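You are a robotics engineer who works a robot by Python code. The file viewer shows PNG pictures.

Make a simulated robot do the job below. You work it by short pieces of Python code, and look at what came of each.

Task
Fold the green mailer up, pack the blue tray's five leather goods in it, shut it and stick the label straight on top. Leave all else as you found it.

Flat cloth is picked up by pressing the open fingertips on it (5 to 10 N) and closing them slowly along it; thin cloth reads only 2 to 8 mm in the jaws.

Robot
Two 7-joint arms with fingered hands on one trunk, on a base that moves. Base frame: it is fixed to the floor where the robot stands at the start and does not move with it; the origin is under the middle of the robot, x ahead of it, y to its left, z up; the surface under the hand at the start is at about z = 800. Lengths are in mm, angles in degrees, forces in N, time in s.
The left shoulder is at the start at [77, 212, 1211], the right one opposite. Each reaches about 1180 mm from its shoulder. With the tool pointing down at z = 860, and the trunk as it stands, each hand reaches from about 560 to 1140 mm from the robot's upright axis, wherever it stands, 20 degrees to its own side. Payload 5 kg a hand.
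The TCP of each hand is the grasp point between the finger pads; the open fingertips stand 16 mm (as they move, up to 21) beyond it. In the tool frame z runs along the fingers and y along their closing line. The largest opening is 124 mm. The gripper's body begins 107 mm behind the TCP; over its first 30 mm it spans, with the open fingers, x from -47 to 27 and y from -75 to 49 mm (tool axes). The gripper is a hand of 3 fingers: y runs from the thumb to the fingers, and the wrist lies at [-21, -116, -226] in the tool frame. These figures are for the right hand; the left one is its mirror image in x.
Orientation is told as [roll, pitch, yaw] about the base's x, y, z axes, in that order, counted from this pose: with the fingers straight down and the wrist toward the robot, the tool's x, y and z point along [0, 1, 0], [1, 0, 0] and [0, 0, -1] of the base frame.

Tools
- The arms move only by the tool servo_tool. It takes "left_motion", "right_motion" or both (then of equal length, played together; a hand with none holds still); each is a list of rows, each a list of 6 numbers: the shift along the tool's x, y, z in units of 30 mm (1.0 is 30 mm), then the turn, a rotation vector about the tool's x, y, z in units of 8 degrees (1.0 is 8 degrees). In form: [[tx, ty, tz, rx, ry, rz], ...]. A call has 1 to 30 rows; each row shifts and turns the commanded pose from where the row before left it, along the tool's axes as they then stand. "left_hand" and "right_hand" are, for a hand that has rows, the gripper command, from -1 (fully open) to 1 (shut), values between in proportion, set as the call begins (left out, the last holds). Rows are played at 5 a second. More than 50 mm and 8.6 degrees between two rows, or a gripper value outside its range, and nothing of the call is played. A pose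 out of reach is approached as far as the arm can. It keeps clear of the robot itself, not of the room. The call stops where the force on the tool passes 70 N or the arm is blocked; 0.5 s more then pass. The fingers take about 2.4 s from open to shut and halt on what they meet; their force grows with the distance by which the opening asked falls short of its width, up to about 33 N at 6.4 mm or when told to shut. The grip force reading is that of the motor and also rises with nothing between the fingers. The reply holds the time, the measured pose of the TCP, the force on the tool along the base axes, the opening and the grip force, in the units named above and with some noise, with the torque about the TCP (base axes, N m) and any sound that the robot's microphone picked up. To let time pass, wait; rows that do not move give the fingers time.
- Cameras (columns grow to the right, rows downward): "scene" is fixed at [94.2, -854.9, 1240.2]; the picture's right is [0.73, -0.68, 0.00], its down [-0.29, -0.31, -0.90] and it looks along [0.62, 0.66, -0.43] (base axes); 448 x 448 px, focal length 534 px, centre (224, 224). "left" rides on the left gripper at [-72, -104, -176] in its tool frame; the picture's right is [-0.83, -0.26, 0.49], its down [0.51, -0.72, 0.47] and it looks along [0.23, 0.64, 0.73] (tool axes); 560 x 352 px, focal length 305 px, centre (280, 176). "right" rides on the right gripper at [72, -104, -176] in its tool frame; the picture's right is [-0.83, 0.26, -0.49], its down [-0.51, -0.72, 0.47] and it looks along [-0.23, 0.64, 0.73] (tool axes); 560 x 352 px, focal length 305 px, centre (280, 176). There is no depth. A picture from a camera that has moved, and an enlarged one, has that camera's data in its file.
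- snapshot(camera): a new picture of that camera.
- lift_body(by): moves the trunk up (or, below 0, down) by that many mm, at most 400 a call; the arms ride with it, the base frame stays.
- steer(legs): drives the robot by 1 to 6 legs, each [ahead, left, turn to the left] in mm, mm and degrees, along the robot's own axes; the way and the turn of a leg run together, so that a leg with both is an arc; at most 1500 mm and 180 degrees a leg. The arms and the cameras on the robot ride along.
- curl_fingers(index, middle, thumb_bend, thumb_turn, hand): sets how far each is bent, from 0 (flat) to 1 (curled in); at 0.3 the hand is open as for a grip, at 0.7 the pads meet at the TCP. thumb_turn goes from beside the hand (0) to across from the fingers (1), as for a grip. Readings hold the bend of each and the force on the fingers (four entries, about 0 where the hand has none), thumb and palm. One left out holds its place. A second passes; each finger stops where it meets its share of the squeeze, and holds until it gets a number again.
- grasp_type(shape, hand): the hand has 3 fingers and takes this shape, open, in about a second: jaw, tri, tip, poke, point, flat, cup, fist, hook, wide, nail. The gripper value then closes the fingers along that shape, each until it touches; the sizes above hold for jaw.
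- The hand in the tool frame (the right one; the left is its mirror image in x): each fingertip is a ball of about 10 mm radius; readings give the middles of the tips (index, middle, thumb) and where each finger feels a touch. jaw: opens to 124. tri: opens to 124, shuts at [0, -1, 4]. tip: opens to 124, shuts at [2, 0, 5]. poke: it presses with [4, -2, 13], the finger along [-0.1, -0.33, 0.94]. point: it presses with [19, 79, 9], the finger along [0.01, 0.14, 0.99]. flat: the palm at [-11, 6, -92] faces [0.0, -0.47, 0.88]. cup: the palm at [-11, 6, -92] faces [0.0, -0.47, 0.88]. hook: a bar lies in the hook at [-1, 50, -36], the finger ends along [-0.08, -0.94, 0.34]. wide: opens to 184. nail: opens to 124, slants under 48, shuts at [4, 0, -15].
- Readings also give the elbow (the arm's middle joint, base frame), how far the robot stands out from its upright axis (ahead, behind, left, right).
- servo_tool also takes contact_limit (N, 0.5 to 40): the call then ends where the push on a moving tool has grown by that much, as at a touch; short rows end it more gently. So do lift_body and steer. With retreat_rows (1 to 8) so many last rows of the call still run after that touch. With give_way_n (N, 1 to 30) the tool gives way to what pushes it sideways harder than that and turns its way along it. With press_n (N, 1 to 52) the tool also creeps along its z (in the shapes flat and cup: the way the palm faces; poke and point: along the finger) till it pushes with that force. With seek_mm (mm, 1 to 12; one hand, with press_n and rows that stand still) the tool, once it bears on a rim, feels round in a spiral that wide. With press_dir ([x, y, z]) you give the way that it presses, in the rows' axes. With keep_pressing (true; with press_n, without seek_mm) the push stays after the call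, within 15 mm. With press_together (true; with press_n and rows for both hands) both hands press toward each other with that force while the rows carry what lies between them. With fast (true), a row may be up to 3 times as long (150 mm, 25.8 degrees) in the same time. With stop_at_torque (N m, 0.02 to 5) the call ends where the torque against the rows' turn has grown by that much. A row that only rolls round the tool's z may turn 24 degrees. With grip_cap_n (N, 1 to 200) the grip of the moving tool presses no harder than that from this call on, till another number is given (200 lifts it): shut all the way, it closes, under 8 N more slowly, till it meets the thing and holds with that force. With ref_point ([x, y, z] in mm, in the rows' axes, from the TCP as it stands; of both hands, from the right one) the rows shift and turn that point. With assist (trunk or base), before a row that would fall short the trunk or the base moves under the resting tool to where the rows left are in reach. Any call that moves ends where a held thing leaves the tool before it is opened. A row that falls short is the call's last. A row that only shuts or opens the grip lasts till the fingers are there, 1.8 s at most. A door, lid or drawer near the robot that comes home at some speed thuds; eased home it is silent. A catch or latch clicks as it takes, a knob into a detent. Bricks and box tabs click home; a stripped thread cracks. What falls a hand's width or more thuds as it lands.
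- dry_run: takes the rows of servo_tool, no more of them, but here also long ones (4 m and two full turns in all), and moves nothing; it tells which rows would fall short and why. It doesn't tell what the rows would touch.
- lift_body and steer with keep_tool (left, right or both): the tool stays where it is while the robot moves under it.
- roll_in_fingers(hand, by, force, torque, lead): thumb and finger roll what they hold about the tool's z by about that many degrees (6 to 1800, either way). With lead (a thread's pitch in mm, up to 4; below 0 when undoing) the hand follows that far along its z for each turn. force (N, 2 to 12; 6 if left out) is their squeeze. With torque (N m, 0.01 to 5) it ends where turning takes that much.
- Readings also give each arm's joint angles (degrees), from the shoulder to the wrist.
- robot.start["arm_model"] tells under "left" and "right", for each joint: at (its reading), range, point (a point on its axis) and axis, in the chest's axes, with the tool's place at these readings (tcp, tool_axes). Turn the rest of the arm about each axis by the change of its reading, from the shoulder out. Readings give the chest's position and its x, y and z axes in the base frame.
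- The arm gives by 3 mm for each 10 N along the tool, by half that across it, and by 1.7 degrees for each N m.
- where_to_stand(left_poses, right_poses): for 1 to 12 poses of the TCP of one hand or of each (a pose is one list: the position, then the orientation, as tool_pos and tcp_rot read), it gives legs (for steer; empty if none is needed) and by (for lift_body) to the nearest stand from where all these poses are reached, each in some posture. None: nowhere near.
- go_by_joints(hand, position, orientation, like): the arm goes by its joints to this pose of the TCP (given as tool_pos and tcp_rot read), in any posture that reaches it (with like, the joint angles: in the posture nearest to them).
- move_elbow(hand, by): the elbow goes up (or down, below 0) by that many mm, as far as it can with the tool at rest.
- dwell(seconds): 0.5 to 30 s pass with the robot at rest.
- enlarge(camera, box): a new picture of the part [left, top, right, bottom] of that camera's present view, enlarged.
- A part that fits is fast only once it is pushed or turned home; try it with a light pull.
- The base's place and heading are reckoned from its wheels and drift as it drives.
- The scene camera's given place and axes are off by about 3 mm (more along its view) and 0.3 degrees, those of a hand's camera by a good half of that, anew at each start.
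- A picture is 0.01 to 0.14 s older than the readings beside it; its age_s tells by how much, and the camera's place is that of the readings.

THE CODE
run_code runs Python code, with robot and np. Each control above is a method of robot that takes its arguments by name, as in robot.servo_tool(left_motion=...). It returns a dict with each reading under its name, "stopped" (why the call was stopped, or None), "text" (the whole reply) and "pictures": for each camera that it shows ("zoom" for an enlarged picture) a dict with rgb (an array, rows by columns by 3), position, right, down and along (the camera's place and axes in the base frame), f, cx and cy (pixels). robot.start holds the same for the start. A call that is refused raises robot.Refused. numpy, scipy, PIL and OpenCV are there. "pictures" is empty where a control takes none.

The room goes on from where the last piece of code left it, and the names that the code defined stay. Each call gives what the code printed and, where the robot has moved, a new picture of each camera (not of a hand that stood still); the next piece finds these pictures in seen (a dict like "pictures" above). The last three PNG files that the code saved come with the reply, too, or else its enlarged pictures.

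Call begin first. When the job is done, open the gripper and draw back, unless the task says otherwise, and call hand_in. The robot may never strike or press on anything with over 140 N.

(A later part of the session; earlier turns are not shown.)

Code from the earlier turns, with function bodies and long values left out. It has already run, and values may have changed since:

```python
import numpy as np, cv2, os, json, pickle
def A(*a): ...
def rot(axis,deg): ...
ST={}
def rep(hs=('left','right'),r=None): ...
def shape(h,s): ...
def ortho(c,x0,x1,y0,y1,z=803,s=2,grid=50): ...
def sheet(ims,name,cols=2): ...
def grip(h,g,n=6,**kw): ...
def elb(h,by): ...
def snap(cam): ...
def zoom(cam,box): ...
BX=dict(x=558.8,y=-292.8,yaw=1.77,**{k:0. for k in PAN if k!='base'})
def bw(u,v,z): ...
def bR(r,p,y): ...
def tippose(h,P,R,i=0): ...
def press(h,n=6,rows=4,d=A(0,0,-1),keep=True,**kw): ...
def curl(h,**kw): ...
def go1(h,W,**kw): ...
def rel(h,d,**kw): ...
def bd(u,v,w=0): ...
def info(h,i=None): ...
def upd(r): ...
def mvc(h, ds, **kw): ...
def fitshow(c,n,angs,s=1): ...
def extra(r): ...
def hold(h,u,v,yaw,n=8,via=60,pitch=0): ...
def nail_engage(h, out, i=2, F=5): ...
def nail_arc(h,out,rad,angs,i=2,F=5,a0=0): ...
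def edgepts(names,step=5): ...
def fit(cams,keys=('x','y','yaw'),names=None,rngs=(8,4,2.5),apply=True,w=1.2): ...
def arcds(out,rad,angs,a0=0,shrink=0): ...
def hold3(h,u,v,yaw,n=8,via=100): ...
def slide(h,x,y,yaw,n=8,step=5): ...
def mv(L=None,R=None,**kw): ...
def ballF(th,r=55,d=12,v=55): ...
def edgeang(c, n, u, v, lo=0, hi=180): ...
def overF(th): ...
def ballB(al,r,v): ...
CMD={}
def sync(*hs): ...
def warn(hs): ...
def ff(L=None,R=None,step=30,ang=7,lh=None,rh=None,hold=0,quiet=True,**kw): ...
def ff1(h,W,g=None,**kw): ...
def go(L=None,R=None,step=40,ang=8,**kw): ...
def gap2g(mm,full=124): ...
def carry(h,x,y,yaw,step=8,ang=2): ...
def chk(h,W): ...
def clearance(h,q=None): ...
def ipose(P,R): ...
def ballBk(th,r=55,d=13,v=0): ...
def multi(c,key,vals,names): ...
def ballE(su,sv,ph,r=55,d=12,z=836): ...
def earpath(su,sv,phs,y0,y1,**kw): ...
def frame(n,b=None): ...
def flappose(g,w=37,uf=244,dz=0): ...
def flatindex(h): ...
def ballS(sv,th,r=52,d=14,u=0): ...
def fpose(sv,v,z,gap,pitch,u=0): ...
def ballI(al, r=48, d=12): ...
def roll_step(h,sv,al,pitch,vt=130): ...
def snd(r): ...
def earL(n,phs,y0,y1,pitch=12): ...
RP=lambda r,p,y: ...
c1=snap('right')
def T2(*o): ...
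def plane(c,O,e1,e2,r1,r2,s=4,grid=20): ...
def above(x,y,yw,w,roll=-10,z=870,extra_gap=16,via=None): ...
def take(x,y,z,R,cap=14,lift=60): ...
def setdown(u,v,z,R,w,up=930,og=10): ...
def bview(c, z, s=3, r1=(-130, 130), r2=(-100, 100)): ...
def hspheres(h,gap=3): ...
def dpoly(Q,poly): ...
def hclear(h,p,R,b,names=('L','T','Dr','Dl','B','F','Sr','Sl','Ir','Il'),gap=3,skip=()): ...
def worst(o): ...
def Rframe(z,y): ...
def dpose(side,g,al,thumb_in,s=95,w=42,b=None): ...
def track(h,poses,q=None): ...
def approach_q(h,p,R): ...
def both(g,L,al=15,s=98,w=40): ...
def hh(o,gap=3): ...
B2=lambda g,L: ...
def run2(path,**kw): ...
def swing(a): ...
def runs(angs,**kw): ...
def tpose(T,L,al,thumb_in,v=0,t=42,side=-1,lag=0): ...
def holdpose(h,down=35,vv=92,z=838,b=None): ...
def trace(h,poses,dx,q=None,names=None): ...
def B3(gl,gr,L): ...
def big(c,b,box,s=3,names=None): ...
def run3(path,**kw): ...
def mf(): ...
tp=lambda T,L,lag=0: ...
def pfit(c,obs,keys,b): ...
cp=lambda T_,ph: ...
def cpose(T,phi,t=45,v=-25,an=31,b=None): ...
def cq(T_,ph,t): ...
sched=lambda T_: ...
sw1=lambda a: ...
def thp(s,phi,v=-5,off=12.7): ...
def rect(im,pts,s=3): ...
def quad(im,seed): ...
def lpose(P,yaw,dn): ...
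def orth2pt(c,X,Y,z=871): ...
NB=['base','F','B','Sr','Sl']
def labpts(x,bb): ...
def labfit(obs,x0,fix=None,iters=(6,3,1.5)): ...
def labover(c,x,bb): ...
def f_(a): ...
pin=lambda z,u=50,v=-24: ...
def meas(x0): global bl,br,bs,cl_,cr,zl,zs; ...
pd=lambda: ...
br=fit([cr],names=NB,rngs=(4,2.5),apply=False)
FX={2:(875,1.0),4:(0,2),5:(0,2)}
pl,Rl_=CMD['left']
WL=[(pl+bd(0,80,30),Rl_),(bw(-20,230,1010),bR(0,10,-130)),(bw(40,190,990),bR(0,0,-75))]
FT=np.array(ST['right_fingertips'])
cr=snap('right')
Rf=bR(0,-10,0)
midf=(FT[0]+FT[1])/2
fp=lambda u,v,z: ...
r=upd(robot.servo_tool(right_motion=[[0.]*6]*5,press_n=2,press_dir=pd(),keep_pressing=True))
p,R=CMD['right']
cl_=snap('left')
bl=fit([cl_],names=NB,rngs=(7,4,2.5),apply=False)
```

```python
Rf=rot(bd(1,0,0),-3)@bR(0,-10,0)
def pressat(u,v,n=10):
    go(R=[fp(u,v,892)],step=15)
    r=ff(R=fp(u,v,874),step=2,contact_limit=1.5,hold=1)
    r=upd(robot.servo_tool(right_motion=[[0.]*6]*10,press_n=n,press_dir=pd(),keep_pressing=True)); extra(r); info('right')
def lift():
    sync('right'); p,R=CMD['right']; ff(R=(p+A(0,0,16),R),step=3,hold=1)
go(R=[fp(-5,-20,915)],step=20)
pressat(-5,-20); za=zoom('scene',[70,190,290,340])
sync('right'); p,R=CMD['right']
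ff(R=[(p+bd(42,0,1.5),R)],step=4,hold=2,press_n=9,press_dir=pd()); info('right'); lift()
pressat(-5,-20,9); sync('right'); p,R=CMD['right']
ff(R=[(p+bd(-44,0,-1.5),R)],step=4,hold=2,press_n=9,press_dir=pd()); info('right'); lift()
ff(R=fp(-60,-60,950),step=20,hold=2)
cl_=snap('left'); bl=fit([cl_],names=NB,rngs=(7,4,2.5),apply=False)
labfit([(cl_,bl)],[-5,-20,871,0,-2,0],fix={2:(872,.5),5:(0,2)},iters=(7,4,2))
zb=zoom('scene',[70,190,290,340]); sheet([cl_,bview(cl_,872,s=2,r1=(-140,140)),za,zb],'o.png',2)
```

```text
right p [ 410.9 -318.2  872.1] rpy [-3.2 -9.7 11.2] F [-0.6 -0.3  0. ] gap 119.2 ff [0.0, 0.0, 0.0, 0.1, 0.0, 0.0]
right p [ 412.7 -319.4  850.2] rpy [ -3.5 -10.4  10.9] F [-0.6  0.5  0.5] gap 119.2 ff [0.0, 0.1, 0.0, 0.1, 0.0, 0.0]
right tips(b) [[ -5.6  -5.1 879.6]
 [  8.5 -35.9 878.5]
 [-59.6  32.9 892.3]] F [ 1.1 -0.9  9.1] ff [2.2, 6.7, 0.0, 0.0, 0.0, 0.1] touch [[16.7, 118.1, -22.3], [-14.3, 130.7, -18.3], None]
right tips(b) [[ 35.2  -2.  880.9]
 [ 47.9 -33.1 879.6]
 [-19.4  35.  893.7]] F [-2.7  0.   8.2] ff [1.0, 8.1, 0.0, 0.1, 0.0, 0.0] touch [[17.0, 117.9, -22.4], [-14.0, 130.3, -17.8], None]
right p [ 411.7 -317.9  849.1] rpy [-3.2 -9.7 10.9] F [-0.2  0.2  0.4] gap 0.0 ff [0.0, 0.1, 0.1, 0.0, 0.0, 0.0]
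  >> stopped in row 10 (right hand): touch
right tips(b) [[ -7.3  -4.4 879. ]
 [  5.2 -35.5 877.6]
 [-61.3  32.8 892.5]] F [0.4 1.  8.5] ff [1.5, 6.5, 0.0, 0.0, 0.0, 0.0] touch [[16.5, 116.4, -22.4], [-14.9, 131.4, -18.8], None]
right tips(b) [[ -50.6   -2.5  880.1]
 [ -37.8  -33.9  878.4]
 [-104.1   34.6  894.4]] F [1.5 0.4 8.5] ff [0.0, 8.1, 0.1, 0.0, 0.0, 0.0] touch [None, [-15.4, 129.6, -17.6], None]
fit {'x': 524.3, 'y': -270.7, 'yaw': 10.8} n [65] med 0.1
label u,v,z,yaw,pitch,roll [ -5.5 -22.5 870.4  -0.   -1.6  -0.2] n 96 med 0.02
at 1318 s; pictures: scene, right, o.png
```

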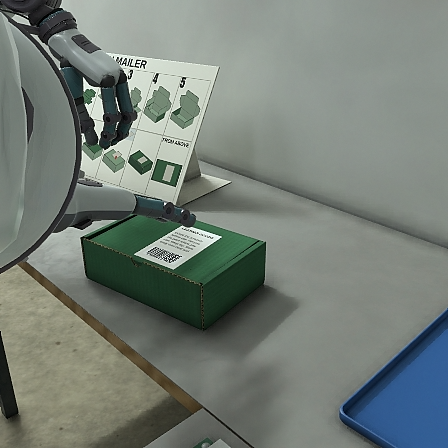

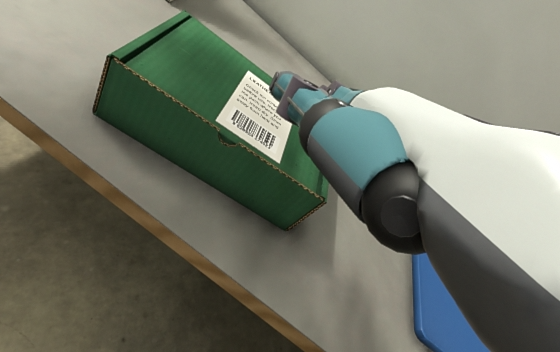

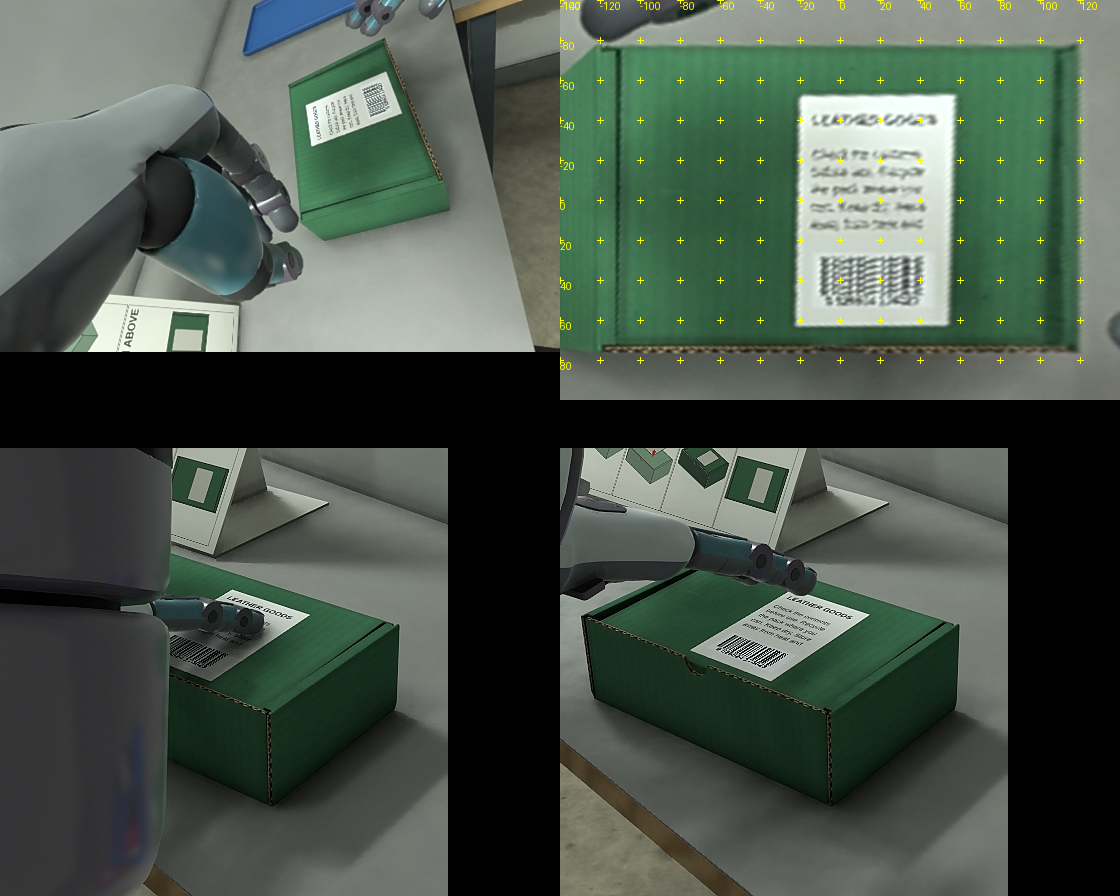

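```python
for v in (24,-36):
    go(R=[fp(-62,v,910)],step=20)
    pressat(-62,v,8); sync('right'); p,R=CMD['right']
    ff(R=[(p+bd(100,0,3),R)],step=5,hold=2,press_n=8,press_dir=pd()); info('right'); lift()
ff(R=fp(-40,-120,990),step=20,hold=2)
cl_=snap('left'); bl=fit([cl_],names=NB,rngs=(7,4,2.5),apply=False)
labfit([(cl_,bl)],[-5,-20,871,0,-2,0],fix={2:(872,.5),5:(0,2)},iters=(7,4,2))
sheet([zoom('left',[260,30,480,250]),bview(cl_,872,s=2,r1=(-140,140))],'o.png',2)
```

```text
right p [ 346.3 -284.3  867. ] rpy [ -3.2 -10.4  10.9] F [-0.1  0.1 -0.3] gap 0.1 ff [0.0, 0.1, 0.1, 0.1, 0.0, 0.0]
right p [ 349.1 -284.6  849. ] rpy [ -2.8 -10.1  10.8] F [1.  0.2 0.3] gap 0.1 ff [0.1, 0.1, 0.0, 0.1, 0.0, 0.0]
  >> stopped in row 10 (right hand): touch
right tips(b) [[ -63.    41.5  878.8]
 [ -48.8    9.6  876.9]
 [-116.5   77.7  893. ]] F [-0.1 -0.6  8.9] ff [0.4, 7.1, 0.1, 0.0, 0.0, 0.0] touch [[16.5, 117.3, -21.8], [-14.7, 130.2, -18.0], None]
right tips(b) [[ 37.4  39.7 881.8]
 [ 50.2   8.3 879.8]
 [-16.1  76.6 894.8]] F [-1.7 -0.5  7.3] ff [0.1, 8.0, 0.0, 0.1, 0.1, 0.1] touch [None, [-15.0, 130.5, -18.3], None]
right p [ 357.8 -342.9  867.1] rpy [-2.9 -9.9 10.8] F [0.4 0.4 0. ] gap 0.0 ff [0.0, 0.0, 0.0, 0.0, 0.0, 0.0]
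right p [ 358.7 -344.4  850.8] rpy [ -3.4 -10.3  11.4] F [ 0.3  0.4 -0.5] gap 0.0 ff [0.1, 0.0, 0.1, 0.0, 0.0, 0.0]
right tips(b) [[ -62.1  -16.8  877.5]
 [ -48.2  -47.4  876.8]
 [-116.8   20.4  891.4]] F [-1.5 -1.1  6.5] ff [1.4, 5.8, 0.1, 0.1, 0.0, 0.0] touch [[17.2, 113.8, -24.7], [-14.5, 131.4, -17.5], None]
right tips(b) [[ 34.9 -16.  881.7]
 [ 48.4 -48.7 879.9]
 [-19.1  19.4 895.1]] F [-3.5  0.   8.5] ff [0.2, 8.3, 0.0, 0.0, 0.0, 0.1] touch [None, [-13.6, 129.4, -17.5], None]
fit {'x': 526.6, 'y': -269.2, 'yaw': 11.0} n [44] med 0.07
label u,v,z,yaw,pitch,roll [  1.4 -22.8 869.5  -0.1  -1.6  -0.1] n 96 med 0.03
at 1352 s; pictures: scene, right, o.png
```

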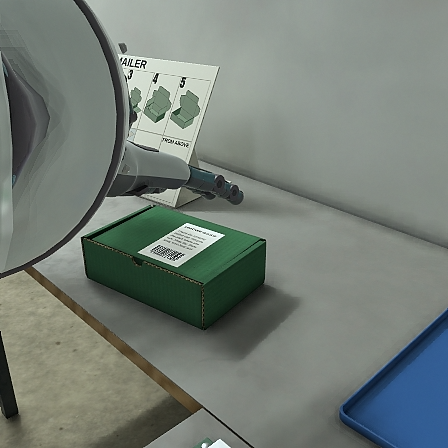

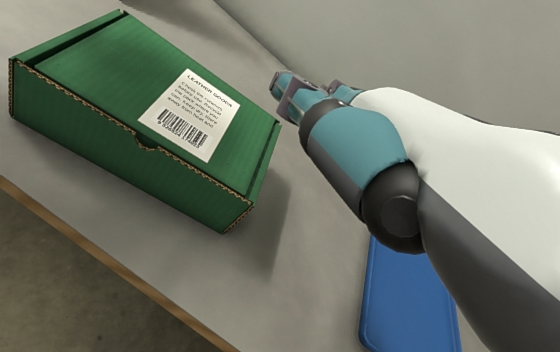

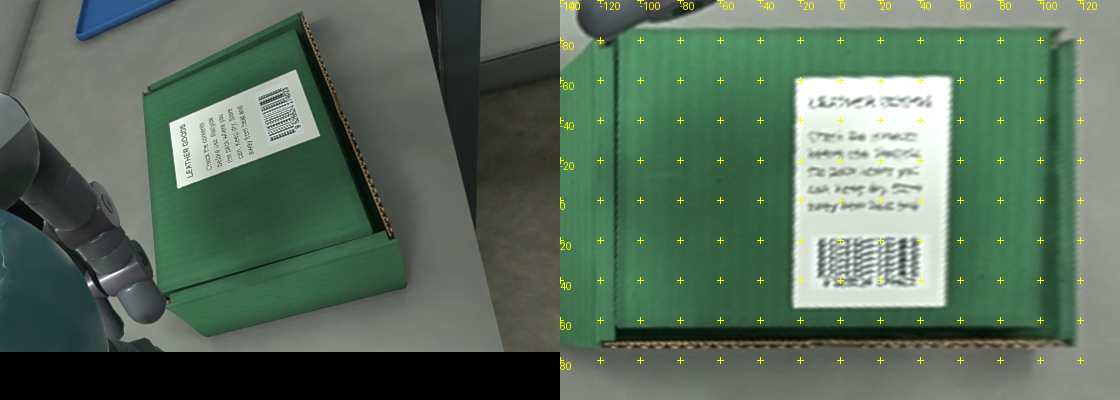

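```python
ff(R=[(bw(-1,-70,990),bR(0,0,0))],step=25,hold=1)
shape('right','wide'); grip('right',-1,n=4,grip_cap_n=200)
cr=snap('right'); cs=snap('scene'); b=dict(BX); 
BX.update(B=85,L=97,F=91); br=fit([cr],names=NB,rngs=(6,4,2.5),apply=False); print(BX['x'],BX['y'],BX['yaw'])
Rw=bR(0,0,0)
go(R=(bw(2,-40,882),Rw),step=15)
r=ff(R=(bw(2,-40,856),Rw),step=3,contact_limit=2,hold=1); print(r['stopped']); info('right')
ff(R=(bw(0,-40,856),Rw),rh=gap2g(170,184),hold=3)
grip('right',gap2g(150,184),n=8,grip_cap_n=8); info('right'); print(ST['right_finger_gap'])
grip('right',-1,n=6,grip_cap_n=200)
sync('right'); ff(R=[(bw(0,-40,940),Rw)],step=15); ff(R=[(bw(20,-170,990),bR(0,0,20))],step=25,hold=1); shape('right','jaw')
cl_=snap('left'); cr=snap('right'); BX.update(B=90,L=92,F=90)
sheet([zoom('left',[260,30,480,250]),bview(cl_,872,s=2,r1=(-140,140)),cr,bview(cr,872,s=2,r1=(-140,140))],'o.png',2)
```

```text
>> left_mean force: [-0.05, 0.03, -0.02] | right_mean force: [-0.05, -0.13, 0.2]
fit {'x': 526.6, 'y': -272.8, 'yaw': 10.6} n [59] med 0.02
524.8 -274.5 10.5
right p [ 534.7 -311.9  881.6] rpy [ 0.1  0.3 10.9] F [ 0.   0.1 -0.4] gap 183.5 ff [0.0, 0.1, 0.0, 0.1, 0.1, 0.0]
None
right tips(b) [[104.7 -30.  873.5]
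 [105.8 -54.9 872.2]
 [-99.  -40.6 875. ]] F [-0.5  0.5  0.1] ff [0.0, 0.0, 0.0, 0.1, 0.0, 0.0] touch None
  >> left_mean force: [-0.11, -0.18, -0.01] | right_mean force: [0.61, -0.07, 1.78] | right_touch: [[8.5, 83.8, -15.3], -, [-0.1, -75.6, -14.9]]
right tips(b) [[ 95.6 -29.6 869. ]
 [ 95.9 -53.4 867.2]
 [-91.8 -39.5 869.6]] F [ 0.4 -0.3  1.2] ff [2.1, 0.2, 0.1, 0.0, 1.7, 0.1] touch [[8.5, 83.8, -15.3], None, [-0.1, -75.6, -14.9]]
170.8
  >> left_mean force: [0.02, -0.01, -0.08] | right_mean force: [0.16, -0.01, 0.49]
at 1371 s; pictures: scene, right, o.png
```

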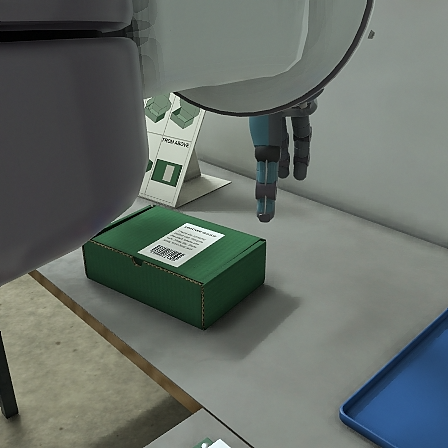

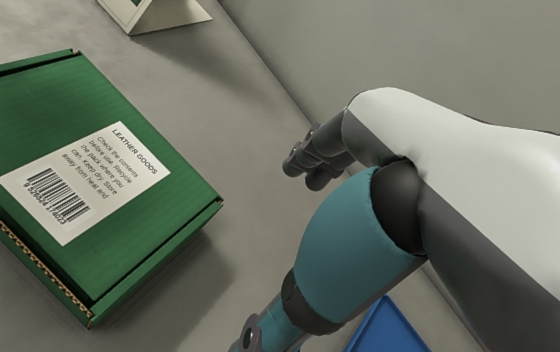

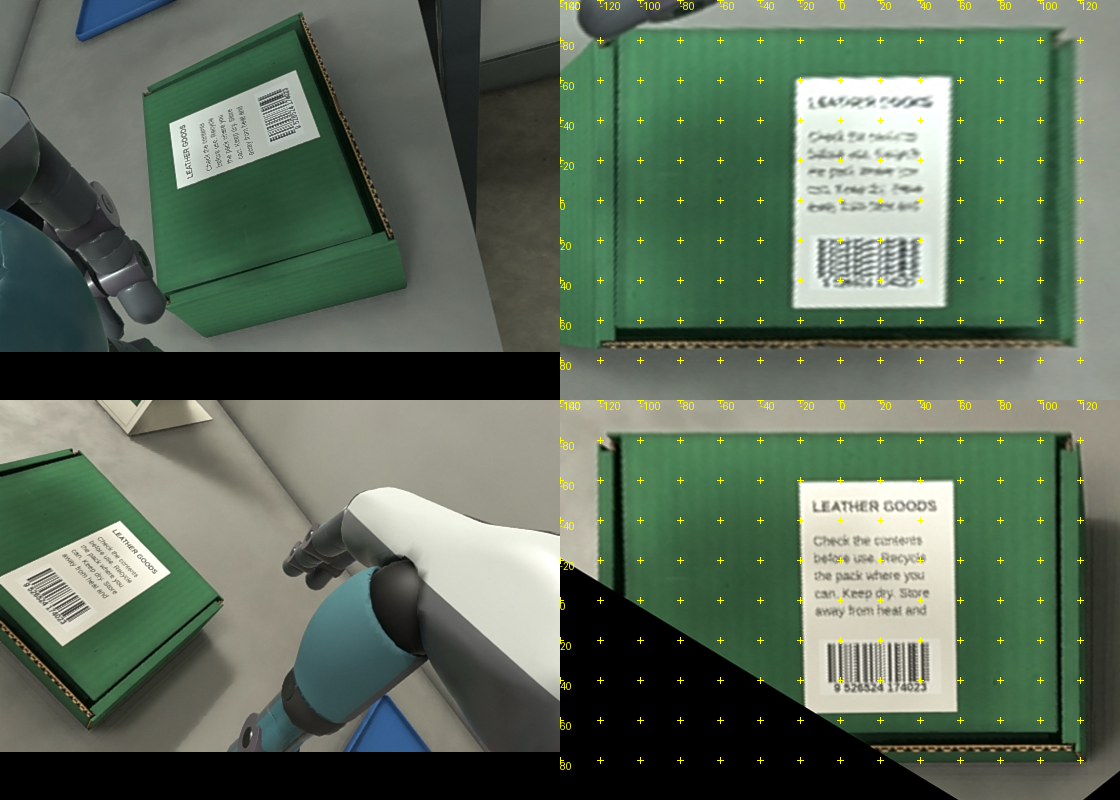

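```python
go(R=[(bw(3,-40,950),Rw)],step=25)
shape('right','wide'); grip('right',-1,n=4,grip_cap_n=200)
go(R=(bw(3,-40,882),Rw),step=15)
r=ff(R=(bw(3,-40,857),Rw),step=3,contact_limit=2,hold=1); print(r['stopped']); info('right')
for cap in (12,18):
    grip('right',gap2g(147,184),n=10,grip_cap_n=cap); info('right'); print(ST['right_finger_gap'])
    if ST['right_finger_gap']<158.5: break
la=zoom('left',[260,30,480,250]); sheet([la],'o.png',1)
```

```text
right p [ 534.6 -314.1  949.5] rpy [ 0.1 -0.2 10.3] F [-0.1  0.5 -0.5] gap 116.2 ff [0.1, 0.0, 0.0, 0.1, 0.0, 0.1]
  >> left_mean force: [-0.06, 0.04, 0.14] | right_mean force: [-0.15, 0.05, 0.03]
right p [ 534.1 -312.2  880.8] rpy [-0.1  0.1 10.7] F [ 0.7 -0.2 -0.3] gap 183.7 ff [0.0, 0.0, 0.0, 0.0, 0.0, 0.0]
None
right tips(b) [[ 102.6  -29.9  875.9]
 [ 103.7  -55.   874.4]
 [-101.2  -40.3  877.2]] F [1.1 0.2 0.8] ff [0.0, 0.1, 0.0, 0.1, 0.0, 0.0] touch None
  >> left_mean force: [-0.19, 0.06, 0.0] | right_mean force: [0.45, 0.17, 1.83] | right_touch: [[8.5, 78.1, -14.5], [-15.5, 78.3, -4.6], [-0.4, -74.9, -15.0]]
right tips(b) [[ 87.9 -30.  865.3]
 [ 88.4 -55.6 864. ]
 [-83.5 -39.8 862.8]] F [ 0.9 -0.2  3.8] ff [6.9, 3.2, 0.0, 0.0, 9.0, 0.0] touch [[8.5, 78.1, -14.5], [-15.5, 78.3, -4.6], [-0.4, -74.9, -15.0]]
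154.0
at 1384 s; pictures: scene, right, o.png
```

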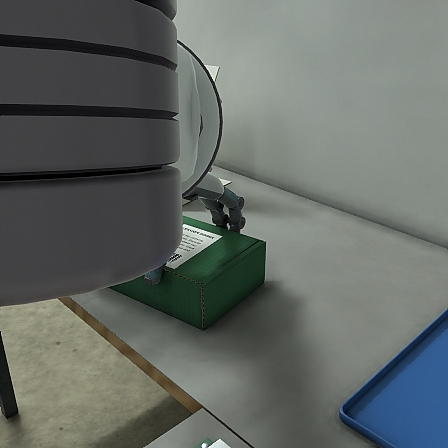

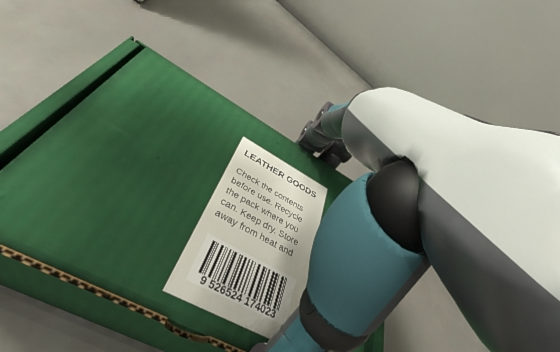

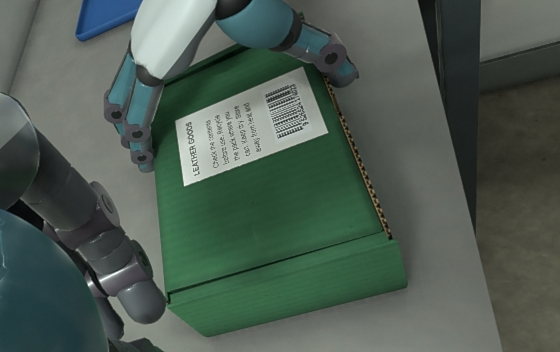

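```python
grip('right',-1,n=6,grip_cap_n=200); info('right')
sync('right'); ff(R=[(bw(3,-40,945),Rw)],step=15); shape('right','jaw'); go(R=[(bw(-15,-150,1000),bR(0,0,10))],step=25)
elb('right',200); upd(robot.dwell(seconds=10))
cl_=snap('left'); cr=snap('right'); cs=snap('scene'); BX.update(B=91,L=91,F=91)
bl=fit([cl_],names=NB,rngs=(5,3,2.5),apply=False); br=fit([cr],names=NB,rngs=(5,3,2.5),apply=False)
for c_,bb in((cl_,bl),(cr,br)): labfit([(c_,bb)],[-5,-20,871,0,-2,0],fix={2:(872,.5),5:(0,2)},iters=(7,4,2))
sheet([zoom('left',[260,30,480,250]),bview(cr,873,s=2,r1=(-140,140)),zoom('scene',[70,190,290,340]),cr],'o.png',2)
```

```text
>> left_mean force: [0.05, -0.01, -0.13] | right_mean force: [-0.03, 0.13, 0.73]
right tips(b) [[ 101.6  -29.7  875.3]
 [ 103.1  -54.9  874.3]
 [-102.3  -39.2  876.7]] F [-0.2  0.  -0.7] ff [0.1, 0.0, 0.0, 0.0, 0.0, 0.0] touch None
right p [ 536.7 -424.8 1002.1] rpy [ 0.   0.3 20.4] F [ 0.7 -0.2  0.7] gap 122.1 ff [0.0, 0.1, 0.0, 0.0, 0.0, 0.0]
elbow [89.7, -682.7, 1423.4] [157.8, 40.8, -146.1, 97.1, 99.7, -26.8, 28.0]
fit {'x': 526.9, 'y': -271.5, 'yaw': 11.3} n [72] med 0.29
fit {'x': 526.1, 'y': -274.4, 'yaw': 10.9} n [41] med 0.06
label u,v,z,yaw,pitch,roll [ -5.4 -21.2 870.3  -0.4  -1.5  -0.2] n 96 med 0.03
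label u,v,z,yaw,pitch,roll [ -3.8 -16.7 870.5   0.3  -1.7   0. ] n 96 med 0.01
at 1403 s; pictures: scene, right, o.png
```

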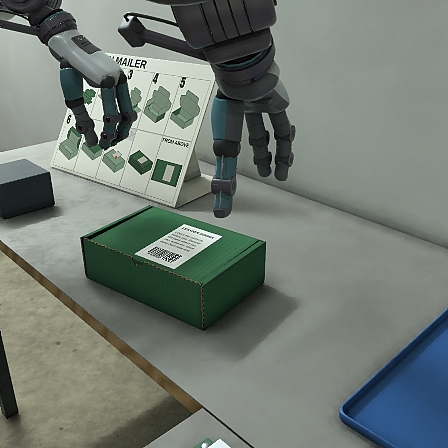

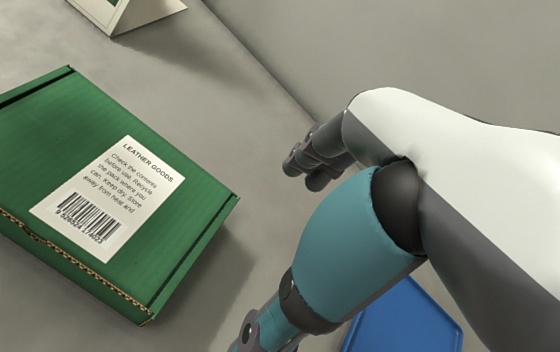

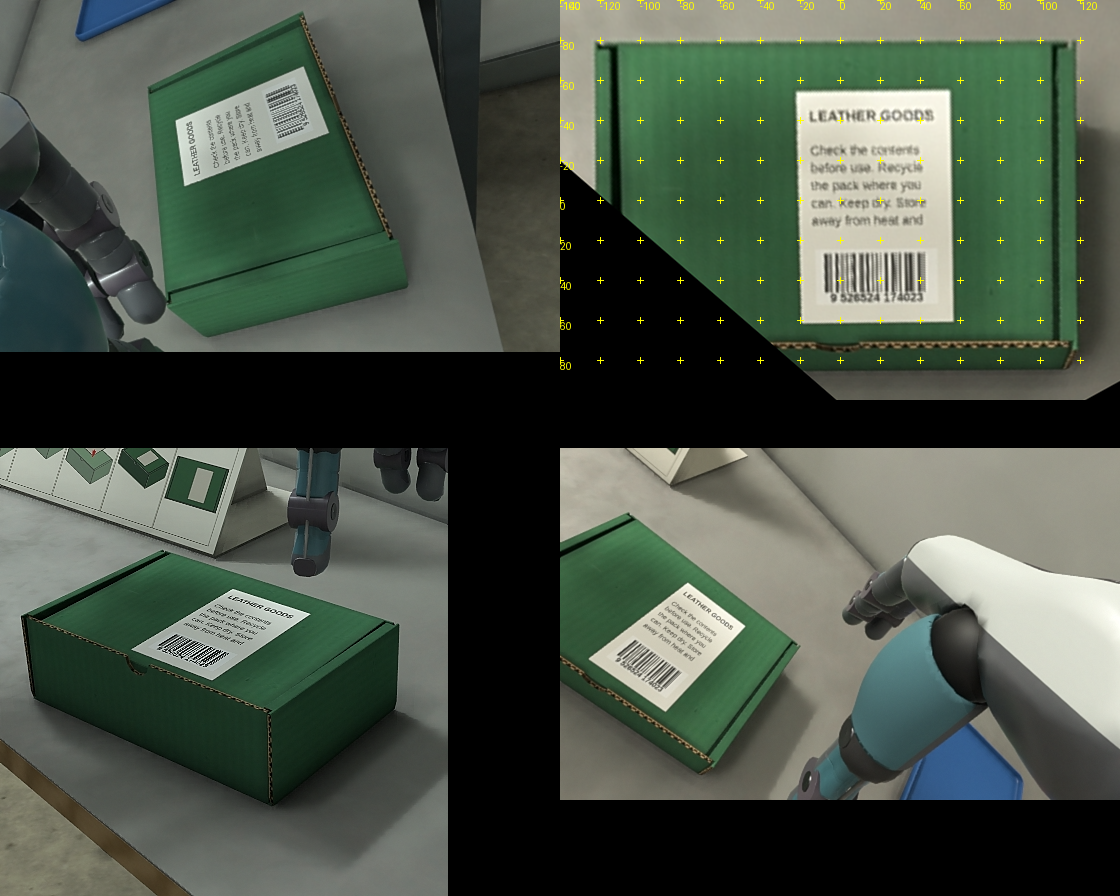

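```python
go(R=[(A(600,-760,1010),RP(0,0,0))],step=35); ct=snap('right')
sync()
WL=[(A(450,60,1060),RP(0,0,-30)),(A(370,140,1080),RP(0,0,0))]; WR=[(A(480,-560,1060),RP(0,0,0)),(A(380,-470,1080),RP(0,0,0))]
chk('left',WL); chk('right',WR)
ff(L=WL,R=WR,lh=-1,rh=-1,step=30,hold=4); elb('right',250); upd(robot.dwell(seconds=3)); rep()
cs=snap('scene'); cl_=snap('left')
sheet([robot.start['pictures']['scene'],cs,ortho(ct,540,840,-840,-590,z=813.5,s=1.5,grid=20),ortho(c1,540,840,-840,-590,z=813.5,s=1.5,grid=20)],'o.png',2)
```

```text
right p [ 600.4 -761.5 1008.5] rpy [-0.1  0.2 -0.2] F [ 0.1 -0.4 -0.4] gap 122.1 ff [0.0, 0.0, 0.0, 0.0, 0.0, 0.1]
True [113  61 -73 110  79 -67  20] elbow [  49  439 1196] {}
True [115  72 -73 124  67 -79  53] elbow [ -35  484 1213] {}
True [ 156   64 -128  105   78  -53   45] elbow [ -17 -801 1339] {}
True [ 161   66 -127  123   73  -62   61] elbow [ -41 -809 1348] {}
elbow [-45.7, -797.7, 1382.3] [169.4, 62.4, -137.2, 122.8, 74.7, -57.0, 62.0]
left p [ 368.2  141.  1081.3] rpy [-0.1 -0.1  0.1] F [-0.8  0.   0.3] gap 122.9 ff [0.1, 0.1, 0.0, 0.0, 0.0, 0.1]
right p [ 381.1 -469.5 1080.7] rpy [-0.1  0.   0.1] F [0.4 0.  0.4] gap 122.1 ff [0.0, 0.0, 0.1, 0.1, 0.0, 0.0]
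at 1415 s; pictures: scene, right, left, o.png
```

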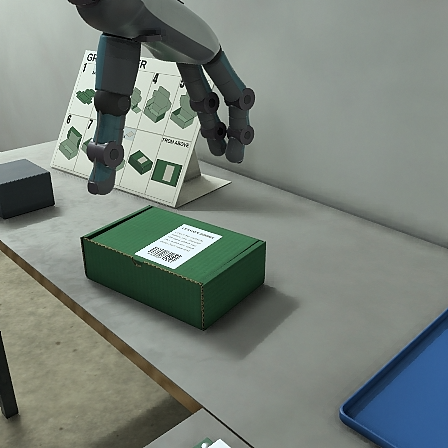

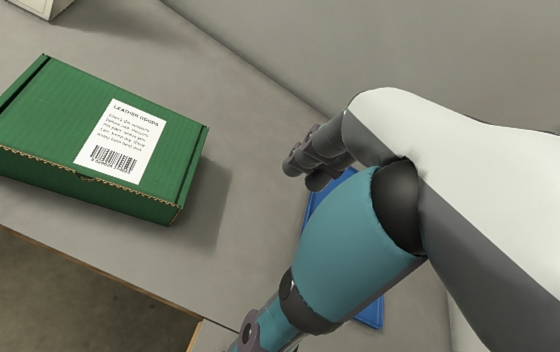

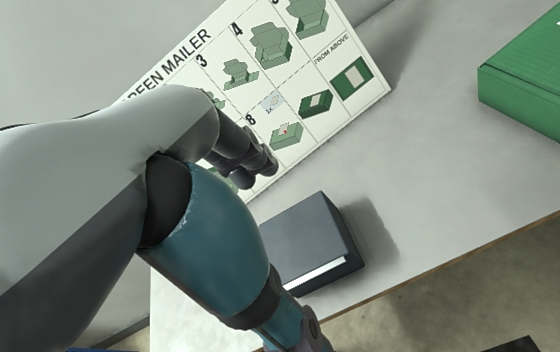

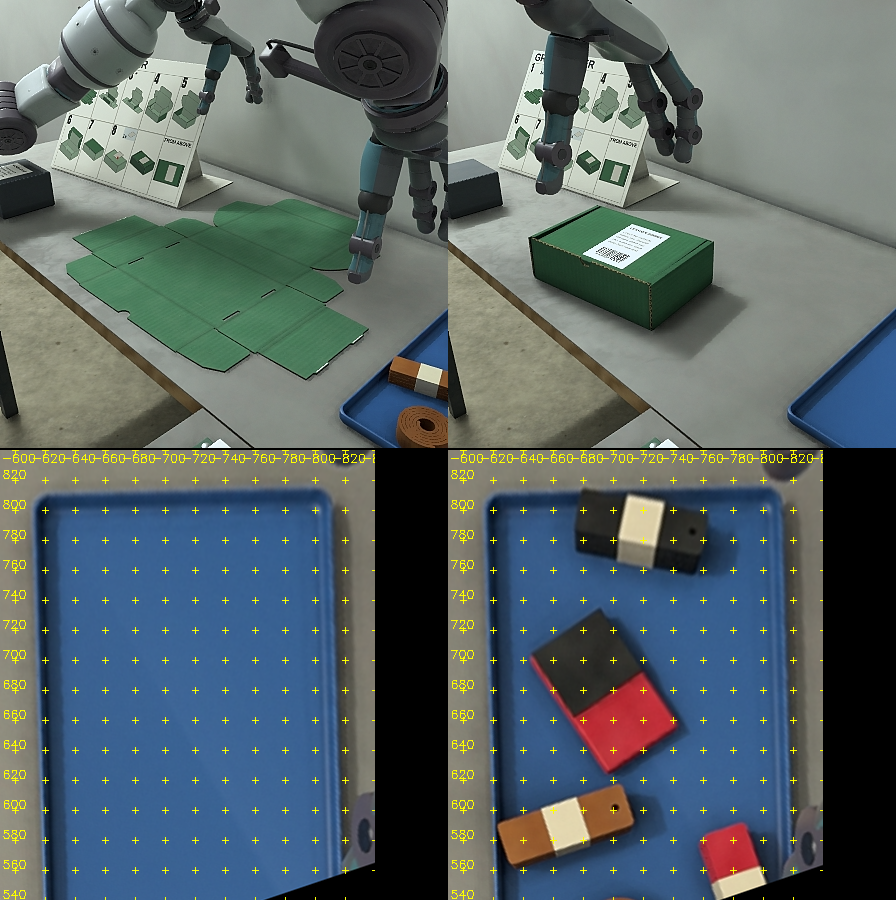

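Request:
hand_in()

```text
Handed in.
```

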